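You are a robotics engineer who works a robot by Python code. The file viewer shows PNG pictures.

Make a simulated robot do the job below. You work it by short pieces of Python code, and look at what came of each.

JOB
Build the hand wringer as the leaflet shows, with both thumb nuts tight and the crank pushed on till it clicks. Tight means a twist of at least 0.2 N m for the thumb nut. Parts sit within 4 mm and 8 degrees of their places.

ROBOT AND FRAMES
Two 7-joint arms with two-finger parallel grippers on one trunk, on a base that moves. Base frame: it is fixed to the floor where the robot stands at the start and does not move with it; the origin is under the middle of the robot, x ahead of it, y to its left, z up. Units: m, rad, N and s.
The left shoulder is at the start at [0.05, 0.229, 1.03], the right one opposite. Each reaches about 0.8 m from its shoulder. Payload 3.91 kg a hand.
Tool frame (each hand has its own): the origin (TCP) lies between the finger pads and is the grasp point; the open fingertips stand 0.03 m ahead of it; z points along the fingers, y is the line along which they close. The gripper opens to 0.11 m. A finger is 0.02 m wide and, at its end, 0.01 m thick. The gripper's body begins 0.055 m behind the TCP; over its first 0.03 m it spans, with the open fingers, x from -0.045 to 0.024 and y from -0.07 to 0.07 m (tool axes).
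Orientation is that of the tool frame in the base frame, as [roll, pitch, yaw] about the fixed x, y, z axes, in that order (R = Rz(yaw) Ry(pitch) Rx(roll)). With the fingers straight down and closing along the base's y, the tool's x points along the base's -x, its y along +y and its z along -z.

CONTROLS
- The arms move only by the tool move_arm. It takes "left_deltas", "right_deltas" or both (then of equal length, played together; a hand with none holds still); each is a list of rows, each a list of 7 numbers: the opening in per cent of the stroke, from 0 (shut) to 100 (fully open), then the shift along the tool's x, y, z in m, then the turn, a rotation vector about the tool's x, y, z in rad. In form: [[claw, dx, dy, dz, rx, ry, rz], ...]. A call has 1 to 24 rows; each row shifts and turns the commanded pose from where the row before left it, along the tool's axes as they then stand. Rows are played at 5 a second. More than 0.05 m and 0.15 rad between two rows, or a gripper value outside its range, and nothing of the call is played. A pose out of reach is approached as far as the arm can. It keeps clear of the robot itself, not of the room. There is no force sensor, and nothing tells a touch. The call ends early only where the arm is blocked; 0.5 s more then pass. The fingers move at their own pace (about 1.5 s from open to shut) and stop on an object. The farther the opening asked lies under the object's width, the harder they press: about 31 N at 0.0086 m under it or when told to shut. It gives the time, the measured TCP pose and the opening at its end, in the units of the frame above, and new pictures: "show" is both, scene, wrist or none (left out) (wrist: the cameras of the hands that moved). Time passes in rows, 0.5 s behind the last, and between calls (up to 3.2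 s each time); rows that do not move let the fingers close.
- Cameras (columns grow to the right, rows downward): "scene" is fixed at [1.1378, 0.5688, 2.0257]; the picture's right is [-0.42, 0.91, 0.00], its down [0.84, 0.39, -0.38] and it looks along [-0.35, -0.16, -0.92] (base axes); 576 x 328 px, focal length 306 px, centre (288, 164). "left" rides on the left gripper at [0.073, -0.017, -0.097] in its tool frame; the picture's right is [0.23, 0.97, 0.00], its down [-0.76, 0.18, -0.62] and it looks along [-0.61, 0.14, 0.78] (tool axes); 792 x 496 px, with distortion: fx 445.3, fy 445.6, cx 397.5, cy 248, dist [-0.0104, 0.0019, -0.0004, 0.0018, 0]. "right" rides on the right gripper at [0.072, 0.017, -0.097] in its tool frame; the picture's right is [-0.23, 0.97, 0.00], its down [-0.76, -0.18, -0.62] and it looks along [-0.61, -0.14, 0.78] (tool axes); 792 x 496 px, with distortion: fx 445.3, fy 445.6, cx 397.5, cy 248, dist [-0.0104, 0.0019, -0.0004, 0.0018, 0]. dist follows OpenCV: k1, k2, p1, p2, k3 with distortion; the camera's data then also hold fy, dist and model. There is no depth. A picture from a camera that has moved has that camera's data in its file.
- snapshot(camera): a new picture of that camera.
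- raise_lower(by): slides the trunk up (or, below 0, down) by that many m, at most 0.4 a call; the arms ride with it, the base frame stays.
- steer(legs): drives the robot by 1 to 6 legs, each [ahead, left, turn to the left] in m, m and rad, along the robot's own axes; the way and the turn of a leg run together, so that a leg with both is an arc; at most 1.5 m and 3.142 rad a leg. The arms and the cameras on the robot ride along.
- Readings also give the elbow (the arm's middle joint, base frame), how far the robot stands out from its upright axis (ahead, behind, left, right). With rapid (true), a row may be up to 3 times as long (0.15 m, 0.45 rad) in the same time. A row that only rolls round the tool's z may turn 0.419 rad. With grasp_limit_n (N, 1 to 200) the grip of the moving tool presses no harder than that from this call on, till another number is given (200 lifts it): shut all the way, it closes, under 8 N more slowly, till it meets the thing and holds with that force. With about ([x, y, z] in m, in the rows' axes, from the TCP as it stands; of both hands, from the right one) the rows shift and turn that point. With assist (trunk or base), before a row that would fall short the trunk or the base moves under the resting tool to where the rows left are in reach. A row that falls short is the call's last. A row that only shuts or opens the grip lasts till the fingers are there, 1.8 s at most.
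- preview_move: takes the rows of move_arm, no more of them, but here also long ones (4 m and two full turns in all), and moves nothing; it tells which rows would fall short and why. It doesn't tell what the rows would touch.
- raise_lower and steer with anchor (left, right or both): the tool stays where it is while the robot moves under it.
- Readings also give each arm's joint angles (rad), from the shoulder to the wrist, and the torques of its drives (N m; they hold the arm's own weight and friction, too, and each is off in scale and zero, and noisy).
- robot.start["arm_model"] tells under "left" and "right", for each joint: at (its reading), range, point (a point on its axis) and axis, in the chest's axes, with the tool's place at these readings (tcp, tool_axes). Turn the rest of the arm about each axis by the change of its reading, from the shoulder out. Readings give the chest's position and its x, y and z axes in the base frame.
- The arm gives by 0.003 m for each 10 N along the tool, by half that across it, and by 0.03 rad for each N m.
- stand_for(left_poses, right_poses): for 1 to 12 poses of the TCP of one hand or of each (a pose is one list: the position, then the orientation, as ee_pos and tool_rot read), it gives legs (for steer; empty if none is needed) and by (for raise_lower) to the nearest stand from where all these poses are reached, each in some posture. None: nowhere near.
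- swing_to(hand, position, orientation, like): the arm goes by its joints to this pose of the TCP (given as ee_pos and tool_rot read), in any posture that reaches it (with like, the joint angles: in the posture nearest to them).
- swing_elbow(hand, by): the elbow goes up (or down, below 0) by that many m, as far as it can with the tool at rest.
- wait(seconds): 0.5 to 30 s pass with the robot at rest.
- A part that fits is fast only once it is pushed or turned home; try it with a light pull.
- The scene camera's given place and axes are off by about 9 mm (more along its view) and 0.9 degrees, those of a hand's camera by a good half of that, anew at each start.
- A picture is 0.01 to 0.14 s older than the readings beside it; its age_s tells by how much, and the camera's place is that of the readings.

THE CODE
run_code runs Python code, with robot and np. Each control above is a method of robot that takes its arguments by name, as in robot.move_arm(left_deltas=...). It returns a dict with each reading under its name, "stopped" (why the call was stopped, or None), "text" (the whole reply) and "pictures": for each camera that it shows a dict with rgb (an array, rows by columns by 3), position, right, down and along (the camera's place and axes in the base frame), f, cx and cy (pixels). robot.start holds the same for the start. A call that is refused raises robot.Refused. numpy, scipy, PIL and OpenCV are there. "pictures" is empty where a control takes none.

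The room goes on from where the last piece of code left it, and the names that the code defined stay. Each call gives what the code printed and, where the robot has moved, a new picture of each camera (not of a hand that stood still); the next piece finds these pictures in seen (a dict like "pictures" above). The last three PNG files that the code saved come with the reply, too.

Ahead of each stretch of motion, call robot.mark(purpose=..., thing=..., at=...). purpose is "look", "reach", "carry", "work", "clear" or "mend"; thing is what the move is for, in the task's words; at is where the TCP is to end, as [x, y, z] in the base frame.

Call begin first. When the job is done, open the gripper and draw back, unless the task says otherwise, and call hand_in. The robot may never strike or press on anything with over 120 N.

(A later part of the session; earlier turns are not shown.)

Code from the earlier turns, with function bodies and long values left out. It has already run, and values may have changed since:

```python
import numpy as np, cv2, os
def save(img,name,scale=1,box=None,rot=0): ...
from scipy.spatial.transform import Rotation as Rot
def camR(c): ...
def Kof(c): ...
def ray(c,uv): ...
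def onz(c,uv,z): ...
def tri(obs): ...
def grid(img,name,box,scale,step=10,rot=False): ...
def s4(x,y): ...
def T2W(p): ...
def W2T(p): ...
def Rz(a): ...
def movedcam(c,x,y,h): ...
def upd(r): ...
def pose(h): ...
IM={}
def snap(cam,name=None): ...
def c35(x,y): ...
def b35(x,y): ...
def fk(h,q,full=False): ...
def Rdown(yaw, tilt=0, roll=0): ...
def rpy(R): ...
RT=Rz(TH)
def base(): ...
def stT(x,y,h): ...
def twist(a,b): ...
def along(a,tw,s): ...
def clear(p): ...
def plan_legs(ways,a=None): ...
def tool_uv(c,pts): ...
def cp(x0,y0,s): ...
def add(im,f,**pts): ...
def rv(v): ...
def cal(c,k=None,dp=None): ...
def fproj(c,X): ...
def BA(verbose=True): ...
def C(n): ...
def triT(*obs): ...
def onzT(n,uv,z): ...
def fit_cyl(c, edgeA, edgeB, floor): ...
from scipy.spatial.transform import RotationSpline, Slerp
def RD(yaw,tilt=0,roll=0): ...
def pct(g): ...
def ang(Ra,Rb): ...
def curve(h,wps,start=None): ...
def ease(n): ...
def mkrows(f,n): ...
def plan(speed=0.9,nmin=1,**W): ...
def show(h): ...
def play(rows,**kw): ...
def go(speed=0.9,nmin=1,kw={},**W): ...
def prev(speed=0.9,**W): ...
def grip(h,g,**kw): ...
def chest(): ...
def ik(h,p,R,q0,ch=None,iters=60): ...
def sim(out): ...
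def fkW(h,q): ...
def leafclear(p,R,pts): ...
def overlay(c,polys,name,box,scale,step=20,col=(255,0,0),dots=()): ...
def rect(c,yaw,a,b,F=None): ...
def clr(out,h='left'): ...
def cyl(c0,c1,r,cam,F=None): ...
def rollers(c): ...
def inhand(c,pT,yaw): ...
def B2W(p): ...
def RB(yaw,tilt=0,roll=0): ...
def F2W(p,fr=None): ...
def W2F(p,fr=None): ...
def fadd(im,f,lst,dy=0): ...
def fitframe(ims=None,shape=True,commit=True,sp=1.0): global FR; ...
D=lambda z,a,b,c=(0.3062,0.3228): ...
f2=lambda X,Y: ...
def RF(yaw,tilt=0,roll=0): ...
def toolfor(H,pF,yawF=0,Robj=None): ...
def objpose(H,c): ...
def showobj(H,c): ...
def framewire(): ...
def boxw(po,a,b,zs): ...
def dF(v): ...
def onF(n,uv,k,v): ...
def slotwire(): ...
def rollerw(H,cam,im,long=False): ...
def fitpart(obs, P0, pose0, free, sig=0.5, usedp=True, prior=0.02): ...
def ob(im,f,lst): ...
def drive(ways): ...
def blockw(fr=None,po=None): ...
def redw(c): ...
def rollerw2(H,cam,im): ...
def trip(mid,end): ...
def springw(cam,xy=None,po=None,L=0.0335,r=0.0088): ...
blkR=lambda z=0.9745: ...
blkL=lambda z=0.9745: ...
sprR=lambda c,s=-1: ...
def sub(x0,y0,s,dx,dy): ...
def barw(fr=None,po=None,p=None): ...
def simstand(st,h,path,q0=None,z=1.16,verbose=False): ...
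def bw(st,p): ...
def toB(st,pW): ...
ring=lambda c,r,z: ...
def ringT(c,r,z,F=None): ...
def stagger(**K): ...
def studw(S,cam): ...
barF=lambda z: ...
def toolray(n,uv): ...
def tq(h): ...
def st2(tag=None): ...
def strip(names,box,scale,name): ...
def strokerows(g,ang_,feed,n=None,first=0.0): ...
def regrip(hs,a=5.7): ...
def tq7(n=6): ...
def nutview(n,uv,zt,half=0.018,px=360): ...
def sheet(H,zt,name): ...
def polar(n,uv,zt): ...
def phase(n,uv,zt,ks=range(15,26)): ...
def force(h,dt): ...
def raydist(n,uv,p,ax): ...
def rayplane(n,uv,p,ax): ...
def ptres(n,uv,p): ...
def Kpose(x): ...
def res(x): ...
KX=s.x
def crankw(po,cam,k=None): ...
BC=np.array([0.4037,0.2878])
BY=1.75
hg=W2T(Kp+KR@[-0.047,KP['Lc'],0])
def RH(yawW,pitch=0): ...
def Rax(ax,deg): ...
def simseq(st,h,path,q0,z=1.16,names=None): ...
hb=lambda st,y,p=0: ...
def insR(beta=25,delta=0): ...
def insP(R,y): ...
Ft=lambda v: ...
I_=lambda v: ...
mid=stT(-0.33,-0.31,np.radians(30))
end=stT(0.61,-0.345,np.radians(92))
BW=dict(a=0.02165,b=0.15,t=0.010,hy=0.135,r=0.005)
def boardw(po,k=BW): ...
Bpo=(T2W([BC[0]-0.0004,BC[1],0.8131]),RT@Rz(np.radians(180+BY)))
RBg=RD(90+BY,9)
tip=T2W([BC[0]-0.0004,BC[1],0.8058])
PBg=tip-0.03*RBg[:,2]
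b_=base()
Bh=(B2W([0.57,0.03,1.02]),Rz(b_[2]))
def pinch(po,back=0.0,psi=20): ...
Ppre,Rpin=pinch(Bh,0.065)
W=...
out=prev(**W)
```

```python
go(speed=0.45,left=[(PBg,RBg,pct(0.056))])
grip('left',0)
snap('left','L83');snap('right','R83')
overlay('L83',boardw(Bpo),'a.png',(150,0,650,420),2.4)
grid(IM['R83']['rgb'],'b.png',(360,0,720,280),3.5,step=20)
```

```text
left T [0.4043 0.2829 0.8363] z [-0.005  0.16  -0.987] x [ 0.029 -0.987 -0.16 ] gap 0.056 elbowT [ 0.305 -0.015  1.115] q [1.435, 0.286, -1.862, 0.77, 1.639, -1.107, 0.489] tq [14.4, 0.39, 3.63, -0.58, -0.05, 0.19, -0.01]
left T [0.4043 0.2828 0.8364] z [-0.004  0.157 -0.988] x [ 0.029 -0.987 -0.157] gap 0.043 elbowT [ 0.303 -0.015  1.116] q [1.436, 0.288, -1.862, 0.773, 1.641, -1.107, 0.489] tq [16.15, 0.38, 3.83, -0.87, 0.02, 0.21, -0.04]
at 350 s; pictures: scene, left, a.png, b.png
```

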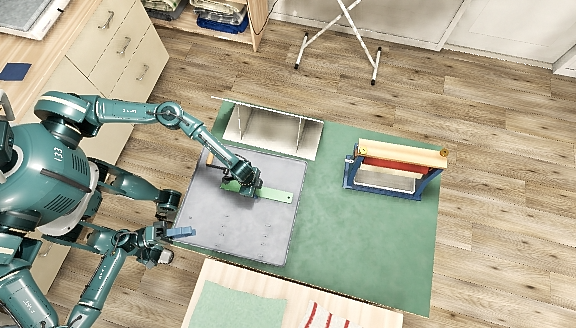

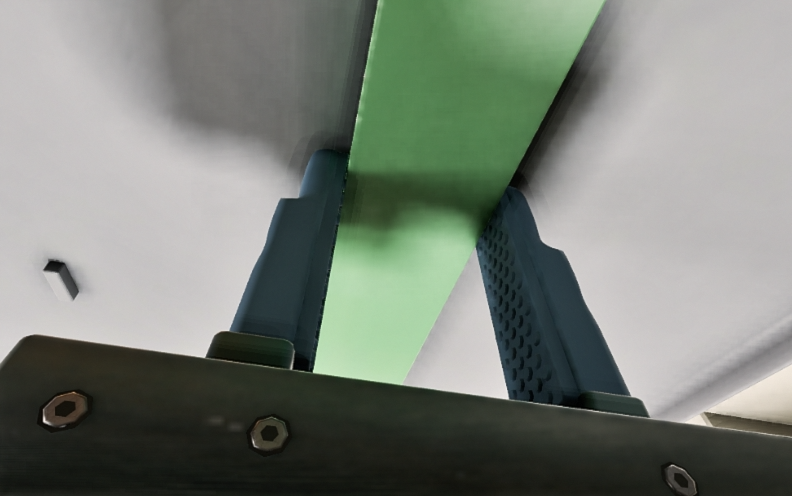

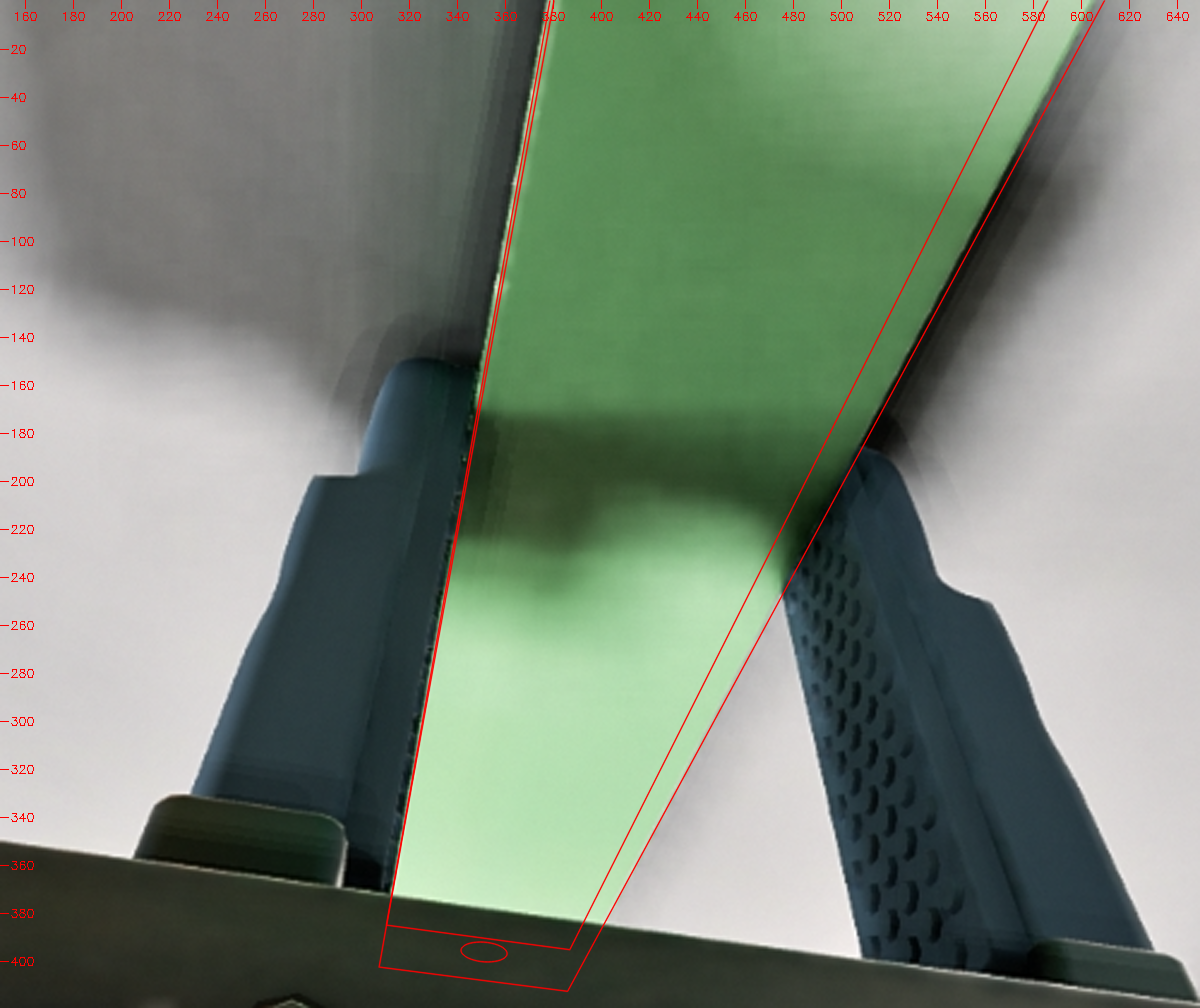

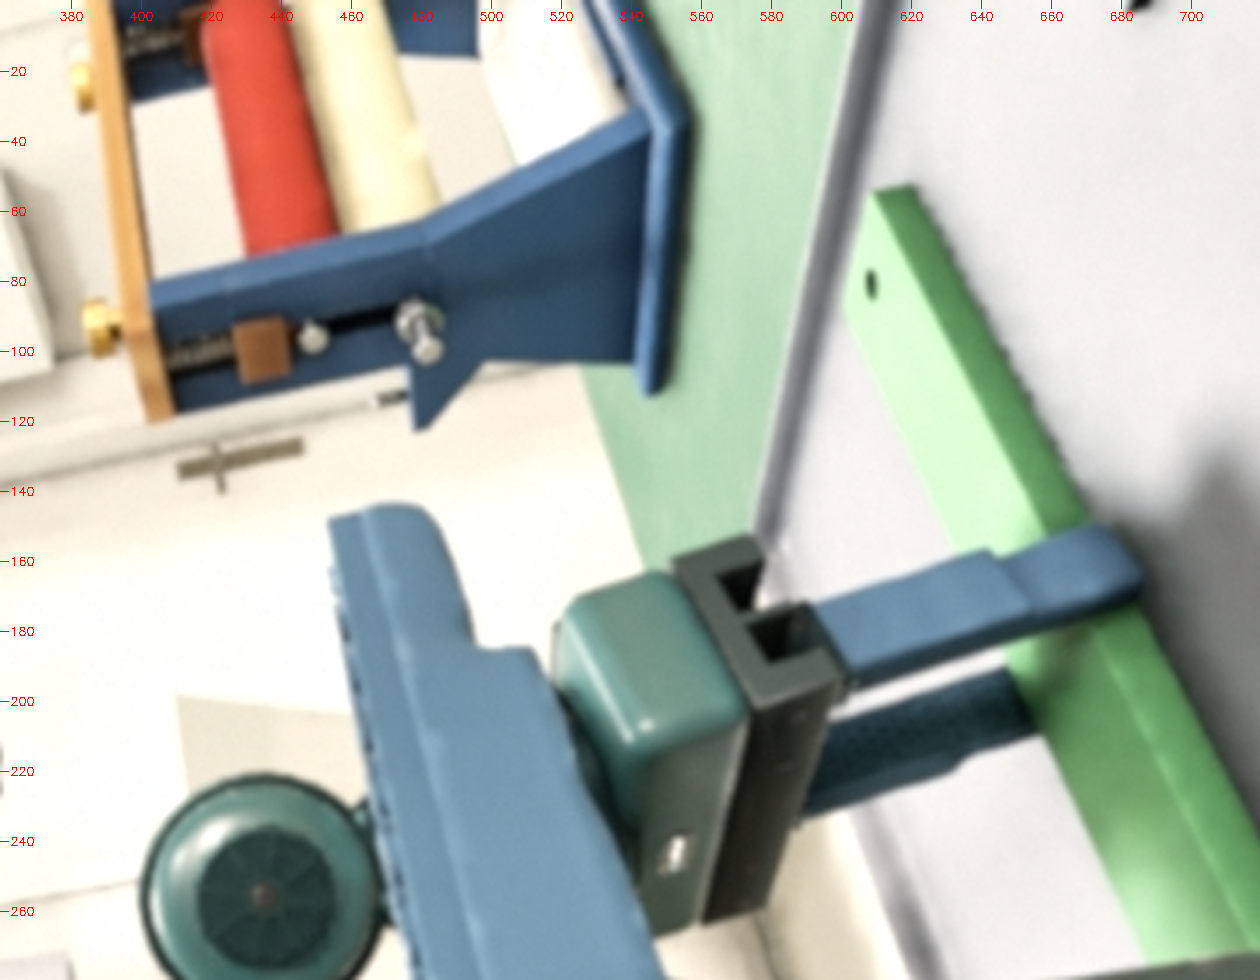

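```python
def rel(h,po,c=None):
    p,R=pose(h) if c is None else (IM[c]['tp'],IM[c]['tR']);return (po[0]-p)@R,R.T@po[1]
def tool4(H,po):
    R=po[1]@H[1].T;return po[0]-R@H[0],R
HB=rel('left',Bpo);HB[0][1]=0.0;print(HB[0].round(4))
pL,RL=pose('left');Ph,Rh=tool4(HB,Bh)
W=dict(left=[(pL+[0,0,0.04],RL,0),(0.5*(pL+Ph)+[0,0,0.04],Slerp([0,1],Rot.from_matrix([RL,Rh]))(0.45).as_matrix(),0),(Ph,Rh,0)])
out=prev(**W);sim(out)
robot.mark(purpose='carry',thing='green board',at=list(Ph))
go(**W)
snap('left','L84');snap('right','R84')
po=objpose(HB,'left')
overlay('R84',boardw(po),'a.png',(200,0,650,330),2.6)
overlay('L84',boardw(po),'b.png',(150,0,650,420),2.2)
```

```text
[-0.0013  0.      0.0238]
13 rows: every row is in reach
left 0 tcp [0.404 0.283 0.836] wr [0.405 0.253 1.024] el [ 0.304 -0.015  1.116] q [ 1.44  0.29 -1.86  0.78  1.64 -1.11  0.49] 0.0
left 3 tcp [0.42  0.276 0.922] wr [0.413 0.247 1.11 ] el [ 0.283 -0.018  1.163] q [ 1.59  0.36 -1.82  0.96  1.68 -1.23  0.33] 0.0
left 6 tcp [0.477 0.252 0.977] wr [0.459 0.228 1.165] el [ 0.288 -0.018  1.189] q [ 1.67  0.35 -1.76  1.09  1.73 -1.32  0.04] 0.0
left 9 tcp [0.517 0.235 1.017] wr [0.491 0.22  1.204] el [ 0.303 -0.014  1.204] q [ 1.72  0.3  -1.7   1.1   1.79 -1.41 -0.33] 0.0
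left 12 tcp [0.551 0.221 1.041] wr [0.521 0.217 1.229] el [ 0.325 -0.01   1.211] q [ 1.74  0.22 -1.65  1.05  1.83 -1.5  -0.69] 0.0
left 13 tcp [0.555 0.219 1.043] wr [0.525 0.217 1.231] el [ 0.329 -0.009  1.212] q [ 1.74  0.21 -1.64  1.05  1.84 -1.51 -0.74] 0.0001
left T [0.554  0.2186 1.0424] z [ 0.16   0.008 -0.987] x [-0.986 -0.048 -0.16 ] gap 0.043 elbowT [ 0.327 -0.009  1.211] q [1.73, 0.22, -1.628, 1.054, 1.826, -1.506, -0.738] tq [15.53, 0.07, 5.69, -1.07, 0.25, 0.19, -0.08]
at 353 s; pictures: scene, left, a.png, b.png
```

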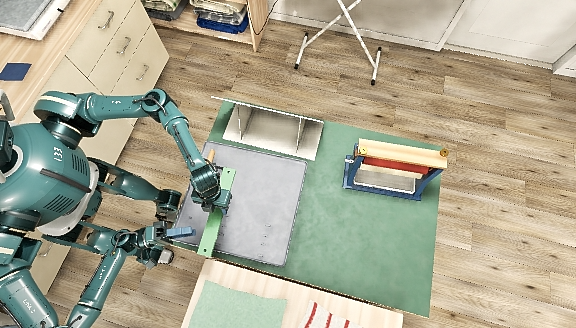

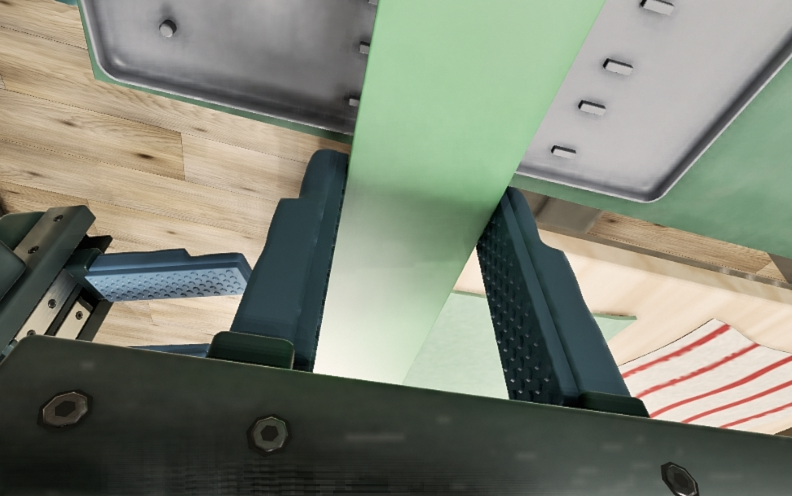

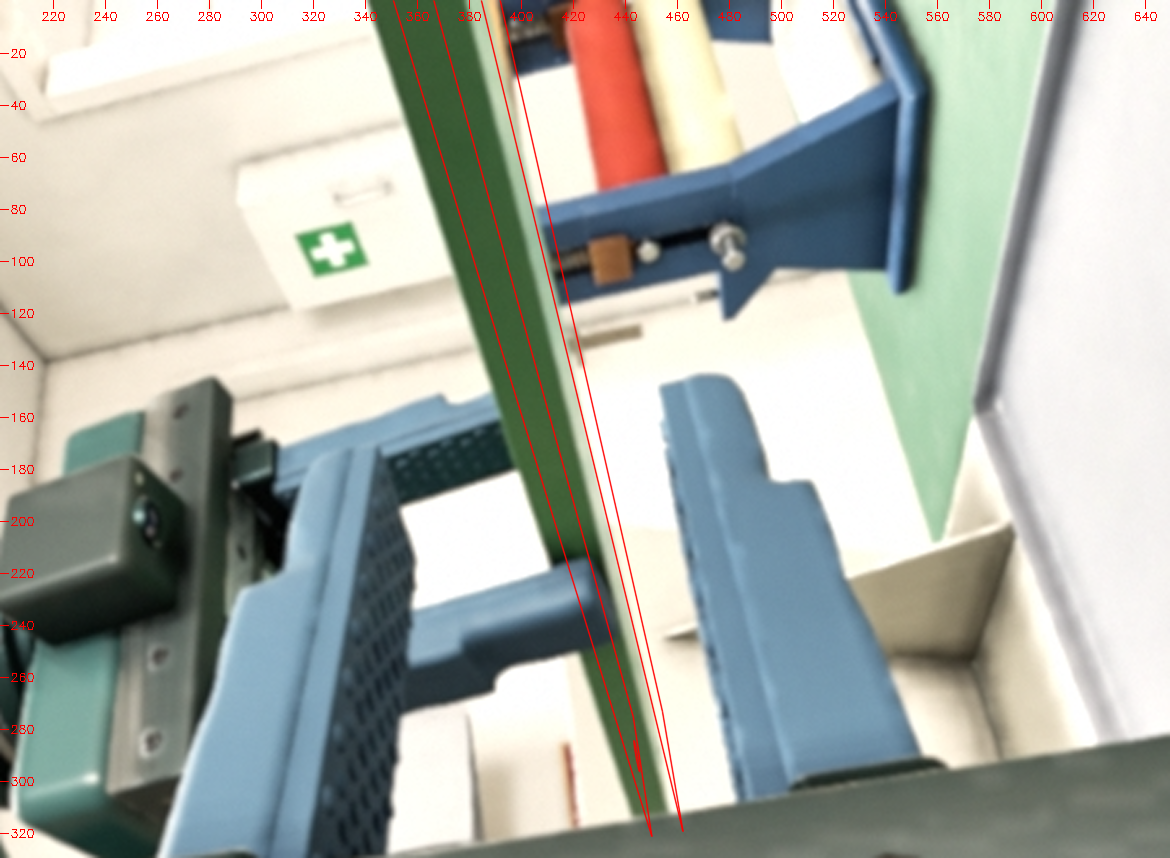

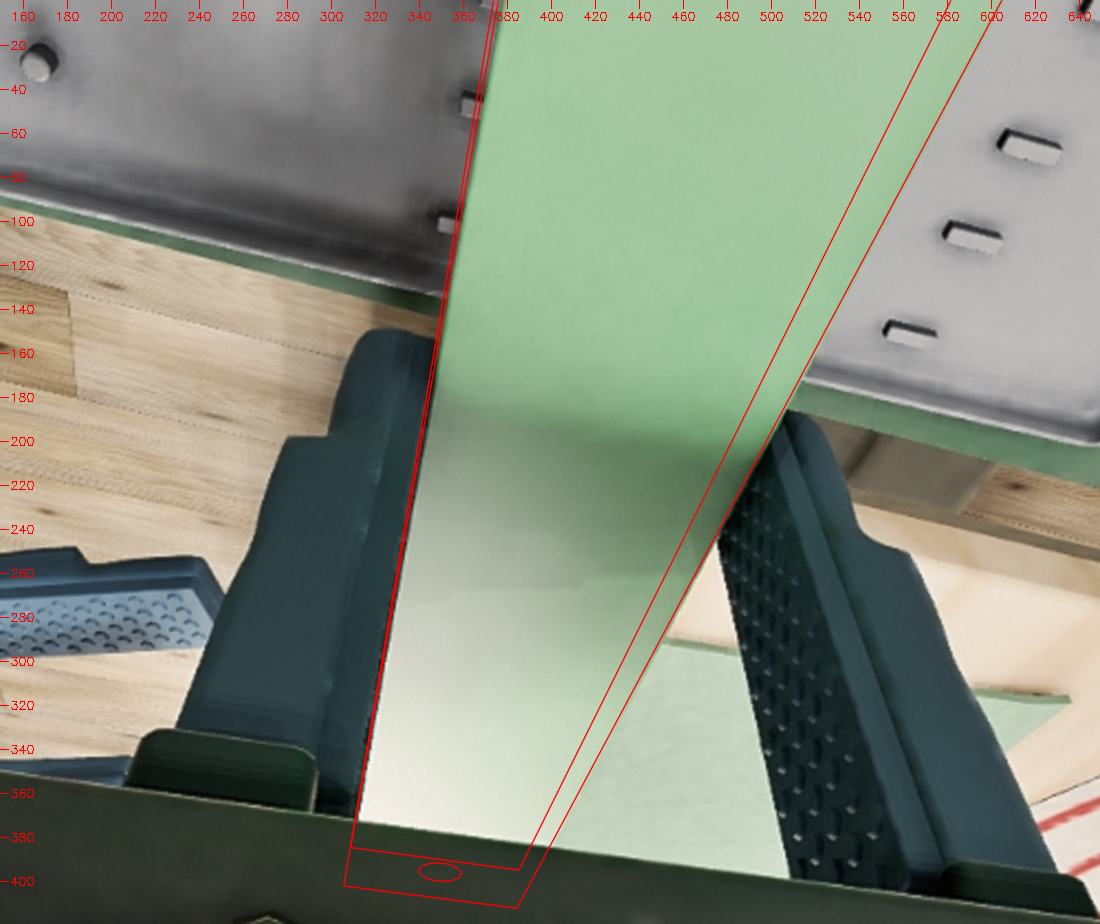

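```python
po2=(po[0]+[0,0,0.0022],po[1]);Ppin,Rpin=pinch(po2);pR,RR=pose('right')
print(W2T(Ppin),W2T(pR),np.degrees(Rot.from_matrix(RR.T@Rpin).as_rotvec()).round(2))
W=dict(right=[(Ppin-0.035*Rpin[:,2],Rpin,pct(0.03)),(Ppin,Rpin,pct(0.026))])
prev(**W)
robot.mark(purpose='reach',thing='green board (hand-over to the right hand)',at=list(Ppin))
go(speed=0.5,**W)
snap('left','L85');snap('right','R85')
po=objpose(HB,'left')
overlay('R85',boardw(po),'a.png',(200,0,650,330),2.6)
```

```text
[0.6282 0.1976 1.0165] [0.6546 0.1375 1.0155] [ 0.07  0.37 -0.18]
2 rows: every row is in reach
right T [0.627  0.1976 1.0161] z [-0.384  0.923  0.007] x [0.923 0.384 0.004] gap 0.0265 elbowT [ 0.982 -0.01   1.11 ] q [1.388, 0.569, -1.864, 1.96, -0.45, -1.14, 0.326] tq [12.92, 1.35, 5.62, 1.47, -0.79, -0.37, 0.0]
at 354 s; pictures: scene, right, a.png
```

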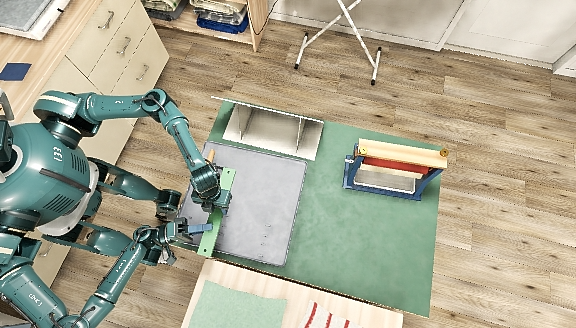

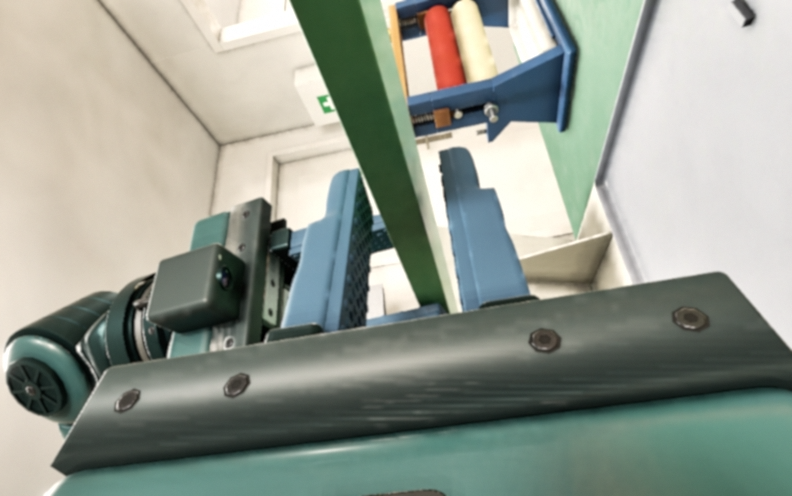

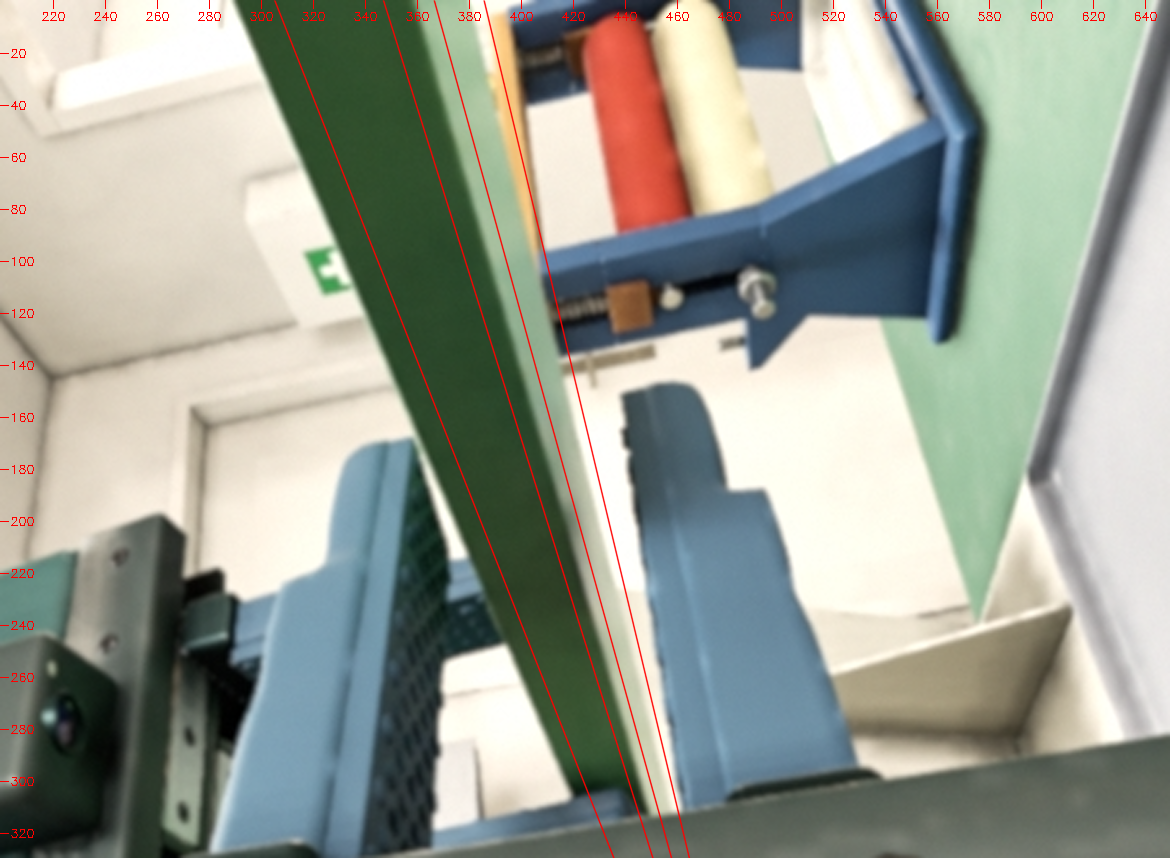

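```python
grip('right',0)
snap('left','L86');snap('right','R86')
po=objpose(HB,'left');HBR=rel('right',po);print(HBR[0].round(4),HBR[1].round(3))
robot.mark(purpose='clear',thing='green board (left hand lets go)',at=list(pose('left')[0]+[0,0,0.04]))
grip('left',pct(0.06))
snap('left','L87');snap('right','R87')
strip(['R85','R86','R87'],(280,0,520,330),2,'a.png')
pL,RL=pose('left');pR,RR=pose('right')
Rkg=RD(np.degrees(KX[3]));Pkg=T2W([hg[0],hg[1],0.8365])
WL=[(pL+[0,0,0.04],RL,pct(0.06)),(T2W([0.42,0.10,1.06]),RD(2,4),pct(0.05)),(Pkg+[0,0,0.048],Rkg,pct(0.044))]
Rc=RH(base()[2]+np.radians(20))
WR=[(B2W([0.53,-0.15,1.05]),Rc,0),(B2W([0.52,-0.22,1.175]),Rc,0)]
o1=plan(0.9,left=WL);o2=plan(0.9,right=WR);sim(o1);sim(o2);print(clr(o1,'left'))
rows=stagger(left=(o1['left'][0],0),right=(o2['right'][0],3))
print(len(rows['left']),robot.preview_move(left_deltas=rows['left'],right_deltas=rows['right'])['text'])
print(onzT('L4',(400,3),0.811),onzT('L4',(400,10),0.803))
```

```text
right T [0.6272 0.2001 1.0164] z [-0.383  0.924  0.005] x [0.924 0.383 0.004] gap 0.0116 elbowT [ 0.982 -0.01   1.11 ] q [1.388, 0.569, -1.864, 1.96, -0.449, -1.138, 0.326] tq [12.49, -0.11, 5.98, 1.67, -0.8, -0.37, -0.02]
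[-0.0552 -0.0023  0.0432] [[ 0.335 -0.942  0.   ]
 [ 0.004  0.001 -1.   ]
 [ 0.942  0.335  0.004]]
left T [0.5544 0.2188 1.0421] z [ 0.16   0.01  -0.987] x [-0.986 -0.05  -0.16 ] gap 0.0603 elbowT [ 0.327 -0.009  1.211] q [1.726, 0.222, -1.63, 1.056, 1.822, -1.503, -0.735] tq [15.43, -0.08, 5.26, -0.82, 0.16, 0.23, -0.01]
left 0 tcp [0.554 0.219 1.042] wr [0.524 0.217 1.23 ] el [ 0.327 -0.009  1.211] q [ 1.73  0.22 -1.63  1.05  1.82 -1.5  -0.74] 0.0
left 3 tcp [0.539 0.204 1.08 ] wr [0.513 0.202 1.269] el [ 0.31  -0.017  1.232] q [ 1.8   0.27 -1.61  1.13  1.85 -1.57 -0.71] 0.0
left 6 tcp [0.446 0.12  1.067] wr [0.43  0.119 1.256] el [ 0.2   -0.072  1.229] q [ 1.83  0.67 -1.63  1.66  1.83 -1.58 -0.59] 0.0
left 9 tcp [0.384 0.078 1.029] wr [0.375 0.078 1.219] el [ 0.148 -0.12   1.21 ] q [ 1.8   0.9  -1.68  1.88  1.75 -1.55 -0.62] 0.0
left 12 tcp [0.337 0.055 0.931] wr [0.334 0.055 1.121] el [ 0.122 -0.152  1.173] q [ 1.64  1.05 -1.8   1.97  1.55 -1.39 -0.68] 0.0
left 14 tcp [0.323 0.053 0.884] wr [0.323 0.053 1.074] el [ 0.121 -0.154  1.158] q [ 1.56  1.05 -1.86  1.93  1.46 -1.3  -0.71] 0.0
right 0 tcp [0.627 0.2   1.016] wr [0.701 0.025 1.016] el [ 0.983 -0.013  1.11 ] q [ 1.39  0.57 -1.87  1.95 -0.45 -1.13  0.33] 0.0
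right 3 tcp [0.727 0.19  1.041] wr [0.801 0.015 1.041] el [ 1.071 -0.074  1.138] q [ 1.47  0.92 -1.9   2.14 -0.51 -0.96  0.38] 0.0
right 6 tcp [0.797 0.183 1.124] wr [0.871 0.008 1.124] el [ 1.124 -0.147  1.177] q [ 1.71  1.21 -1.88  2.25 -0.28 -0.7   0.27] 0.0
right 8 tcp [0.812 0.182 1.175] wr [0.887 0.007 1.175] el [ 1.132 -0.166  1.193] q [ 1.88  1.27 -1.88  2.26 -0.03 -0.62  0.11] 0.0
[0.178 0.187 0.195 0.184 0.17  0.163 0.161 0.16  0.155 0.144 0.118 0.098 0.09  0.082 0.076]
14 every row is in reach
[ 0.2858 -0.001   0.811 ] [0.2841 0.0072 0.803 ]
at 356 s; pictures: scene, right, left, a.png
```

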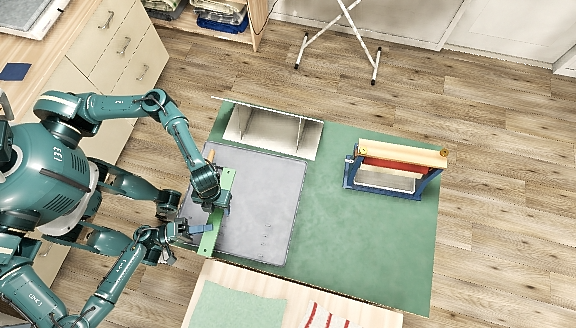

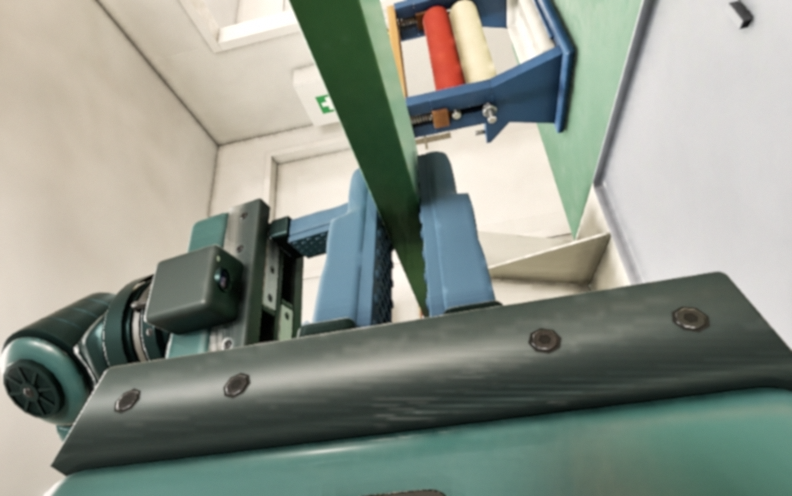

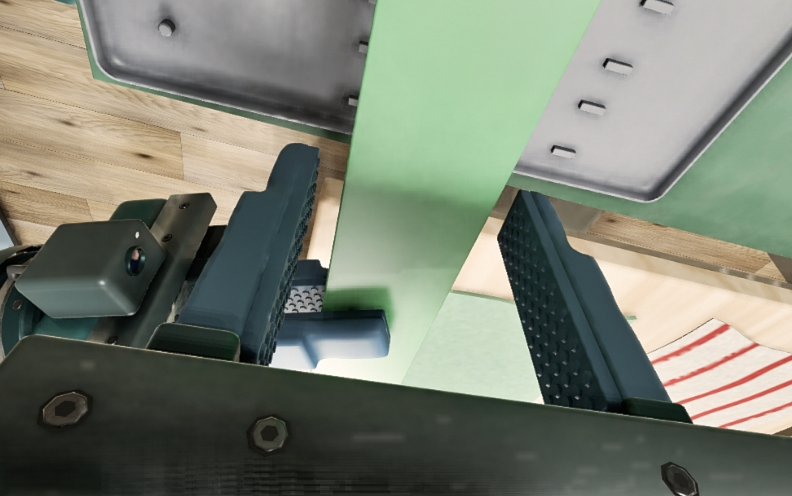

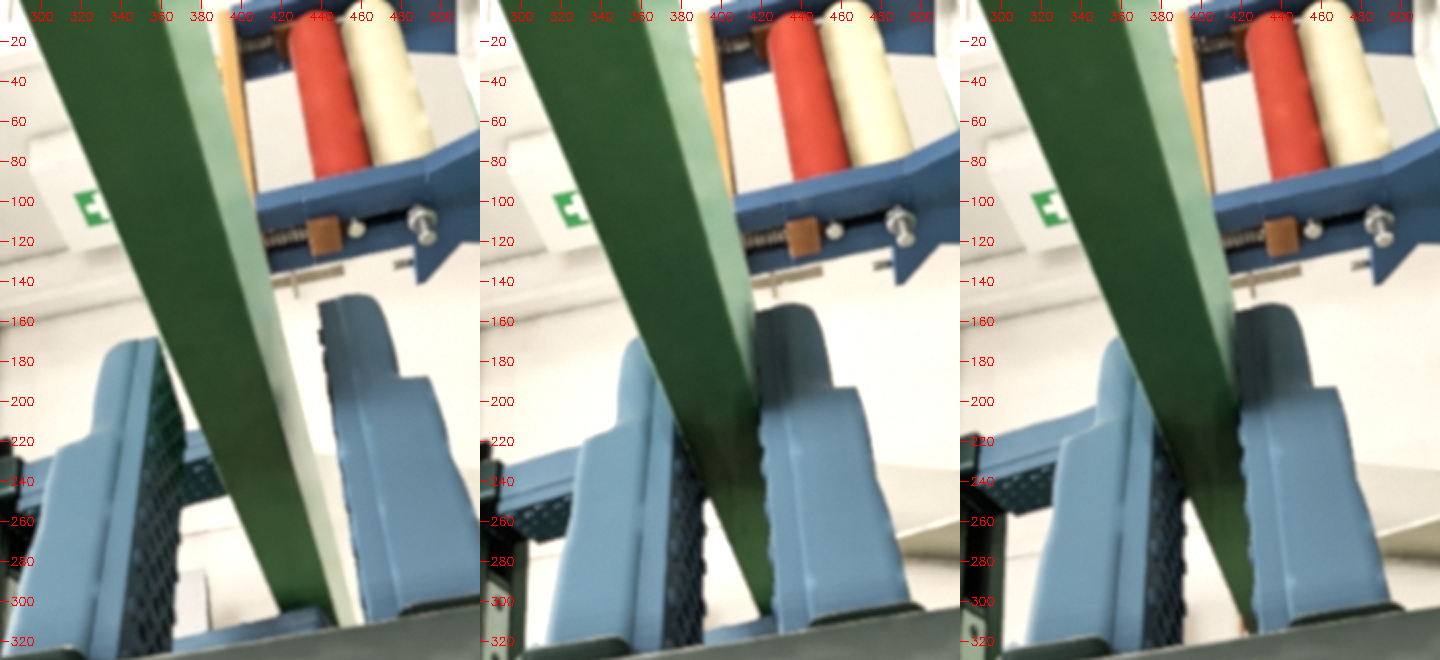

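```python
BW['t']=0.012
robot.mark(purpose='reach',thing='crank',at=list(Pkg))
play(rows)
snap('left','L88');snap('right','R88')
overlay('L88',crankw(Kpose(KX),C('L88')),'a.png',(250,0,750,330),2.4)
```

```text
left T [0.3231 0.0525 0.884 ] z [ 0.002  0.003 -1.   ] x [-1.    -0.019 -0.002] gap 0.0444 elbowT [ 0.122 -0.155  1.153] q [1.555, 1.061, -1.845, 1.937, 1.457, -1.302, -0.712] tq [9.96, 0.11, 5.75, 0.76, 0.07, 0.04, 0.01]
right T [0.8134 0.179  1.1749] z [-0.388  0.921  0.005] x [ 0.921  0.388 -0.004] gap 0.0116 elbowT [ 1.137 -0.169  1.193] q [1.868, 1.285, -1.854, 2.272, -0.016, -0.627, 0.098] tq [9.21, -2.2, 6.03, 0.0, -0.71, -0.13, 0.04]
at 359 s; pictures: scene, right, left, a.png
```

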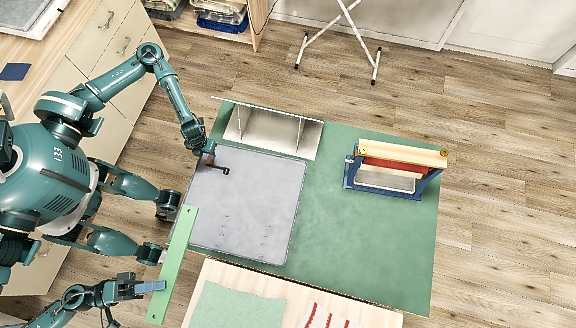

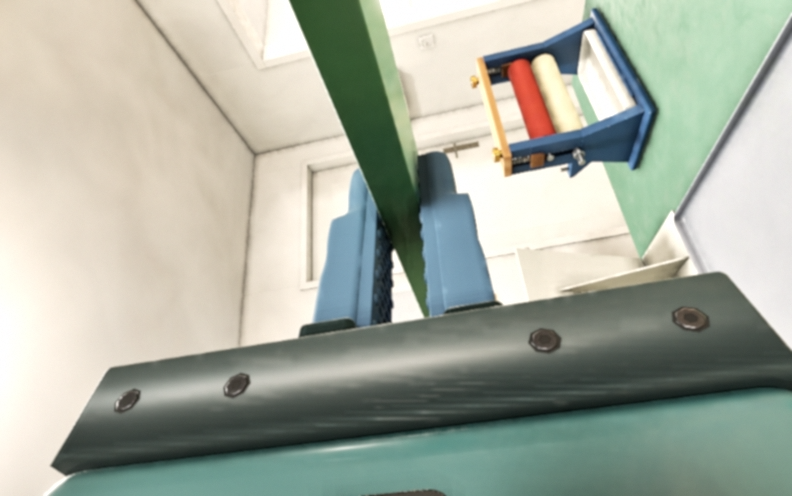

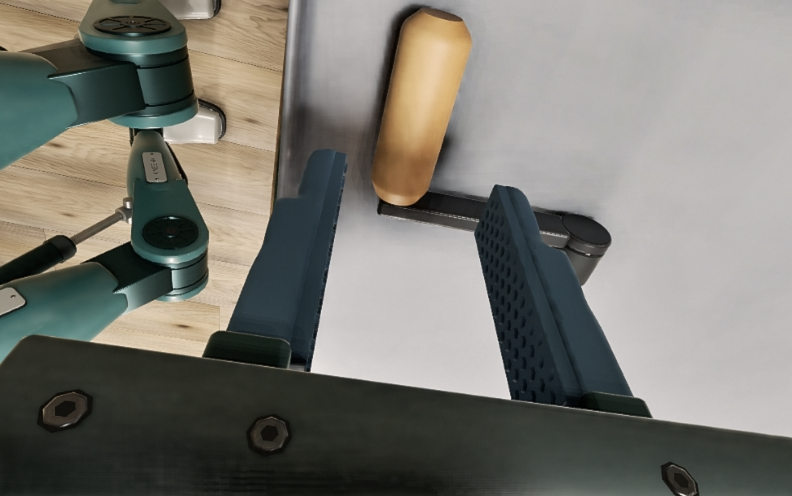

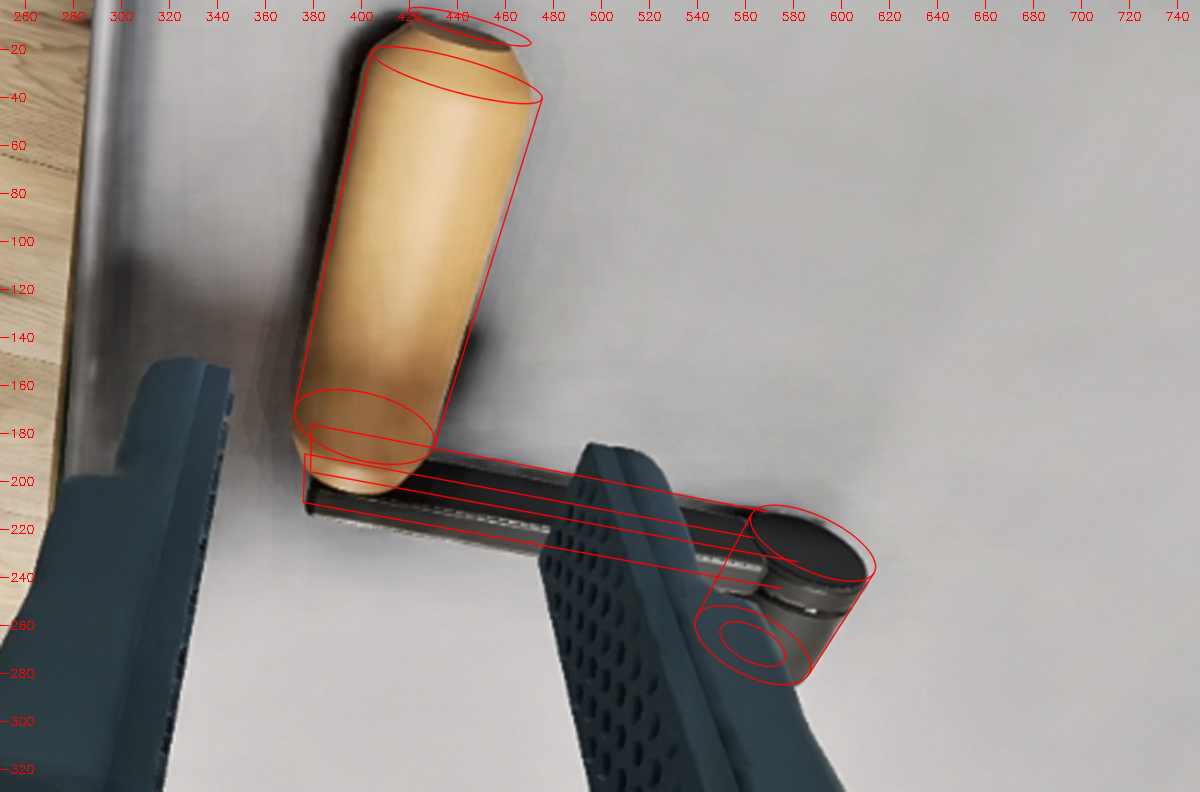

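```python
Rkg=RD(2.0);Pkg=T2W([hg[0]+0.001,hg[1]-0.0007,0.8362])
go(speed=0.45,left=[(Pkg,Rkg,pct(0.036))])
grip('left',0)
snap('left','L89')
overlay('L89',crankw(Kpose(KX),C('L89')),'a.png',(300,0,750,400),2.4)
```

```text
left T [0.3231 0.0531 0.8358] z [-0.006 -0.003 -1.   ] x [-0.999 -0.036  0.006] gap 0.0363 elbowT [ 0.131 -0.143  1.138] q [1.473, 1.014, -1.901, 1.874, 1.388, -1.201, -0.682] tq [10.4, 1.03, 5.58, 0.74, 0.13, 0.06, -0.05]
left T [0.3231 0.053  0.8359] z [-0.004 -0.004 -1.   ] x [-0.999 -0.036  0.004] gap 0.0228 elbowT [ 0.131 -0.143  1.138] q [1.473, 1.014, -1.901, 1.874, 1.388, -1.201, -0.682] tq [9.87, 0.3, 5.51, 0.54, -0.03, 0.15, -0.03]
at 361 s; pictures: scene, left, a.png
```

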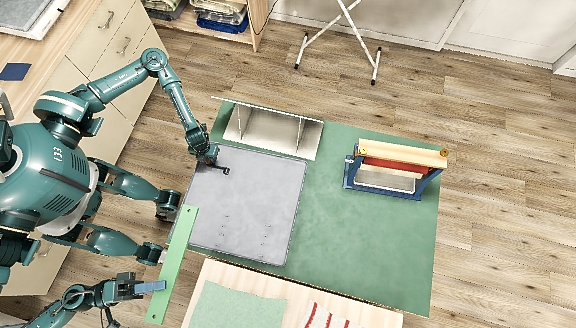

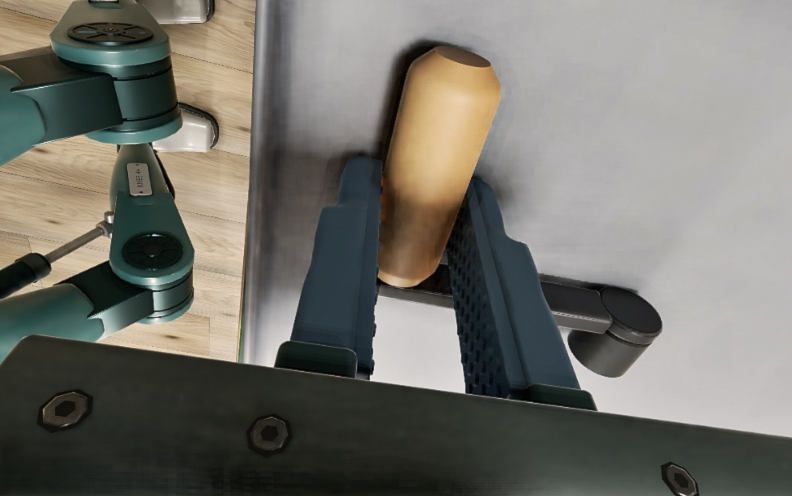

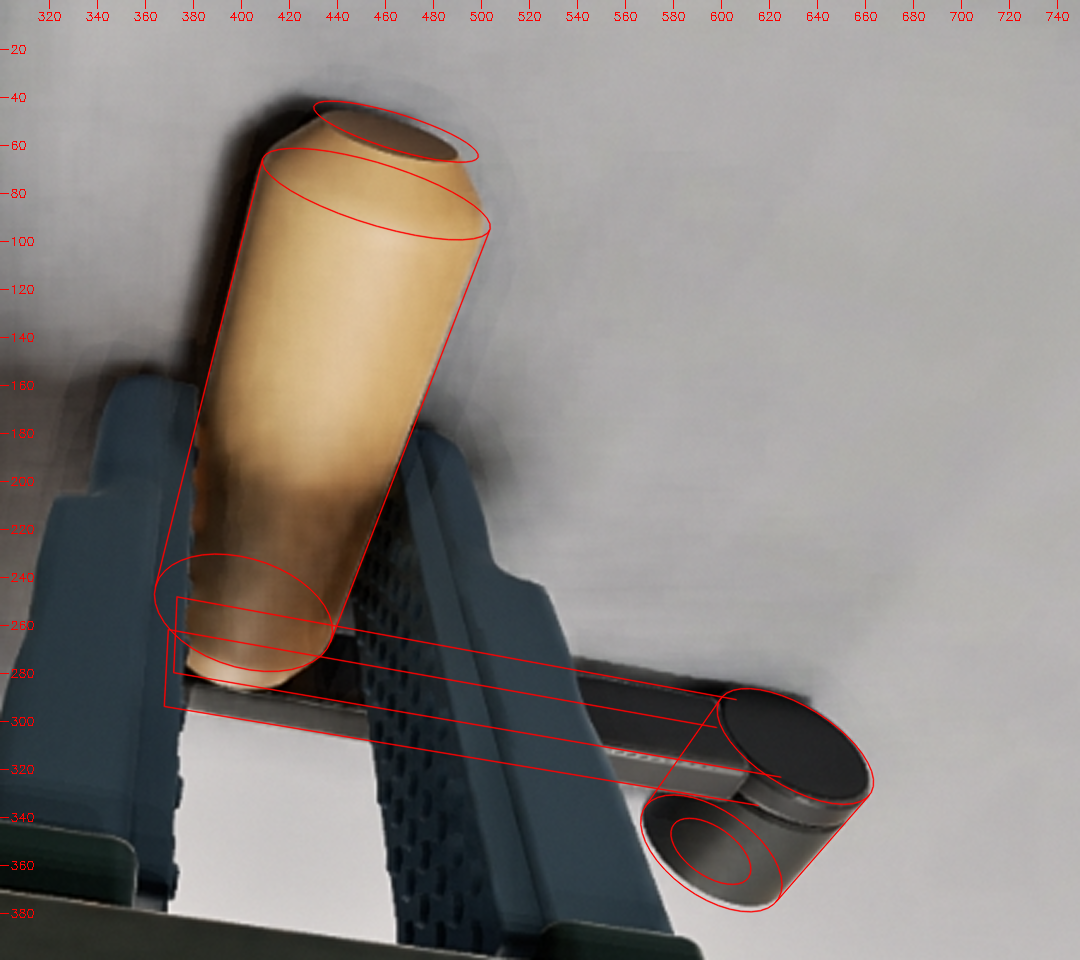

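```python
HK=rel('left',Kpose(KX));pL,RL=pose('left')
W=dict(left=[(pL+[0,0,0.04],RL,0),(T2W([0.39,0.07,1.03]),RD(45),0),(B2W([0.45,0.16,1.17]),RB(0),0)])
out=prev(**W);print(clr(out,'left'))
robot.mark(purpose='carry',thing='crank and green board',at=list(F2W([-0.085,-0.068,0.93])))
go(**W)
snap('left','L90')
overlay('L90',crankw(objpose(HK,'L90'),C('L90')),'a.png',(300,0,750,400),2.4)
```

```text
14 rows: every row is in reach
[0.067 0.071 0.081 0.094 0.109 0.125 0.139 0.152 0.166 0.178 0.187 0.195 0.205 0.213 0.218]
left T [0.436  0.0913 1.1712] z [ 0.003  0.003 -1.   ] x [ 0.05  -0.999 -0.003] gap 0.0228 elbowT [ 0.209 -0.092  1.283] q [2.077, 0.646, -1.627, 1.62, 1.993, -1.792, 1.011] tq [11.87, -0.65, 6.0, -1.84, 0.01, 0.18, -0.09]
at 365 s; pictures: scene, left, a.png
```

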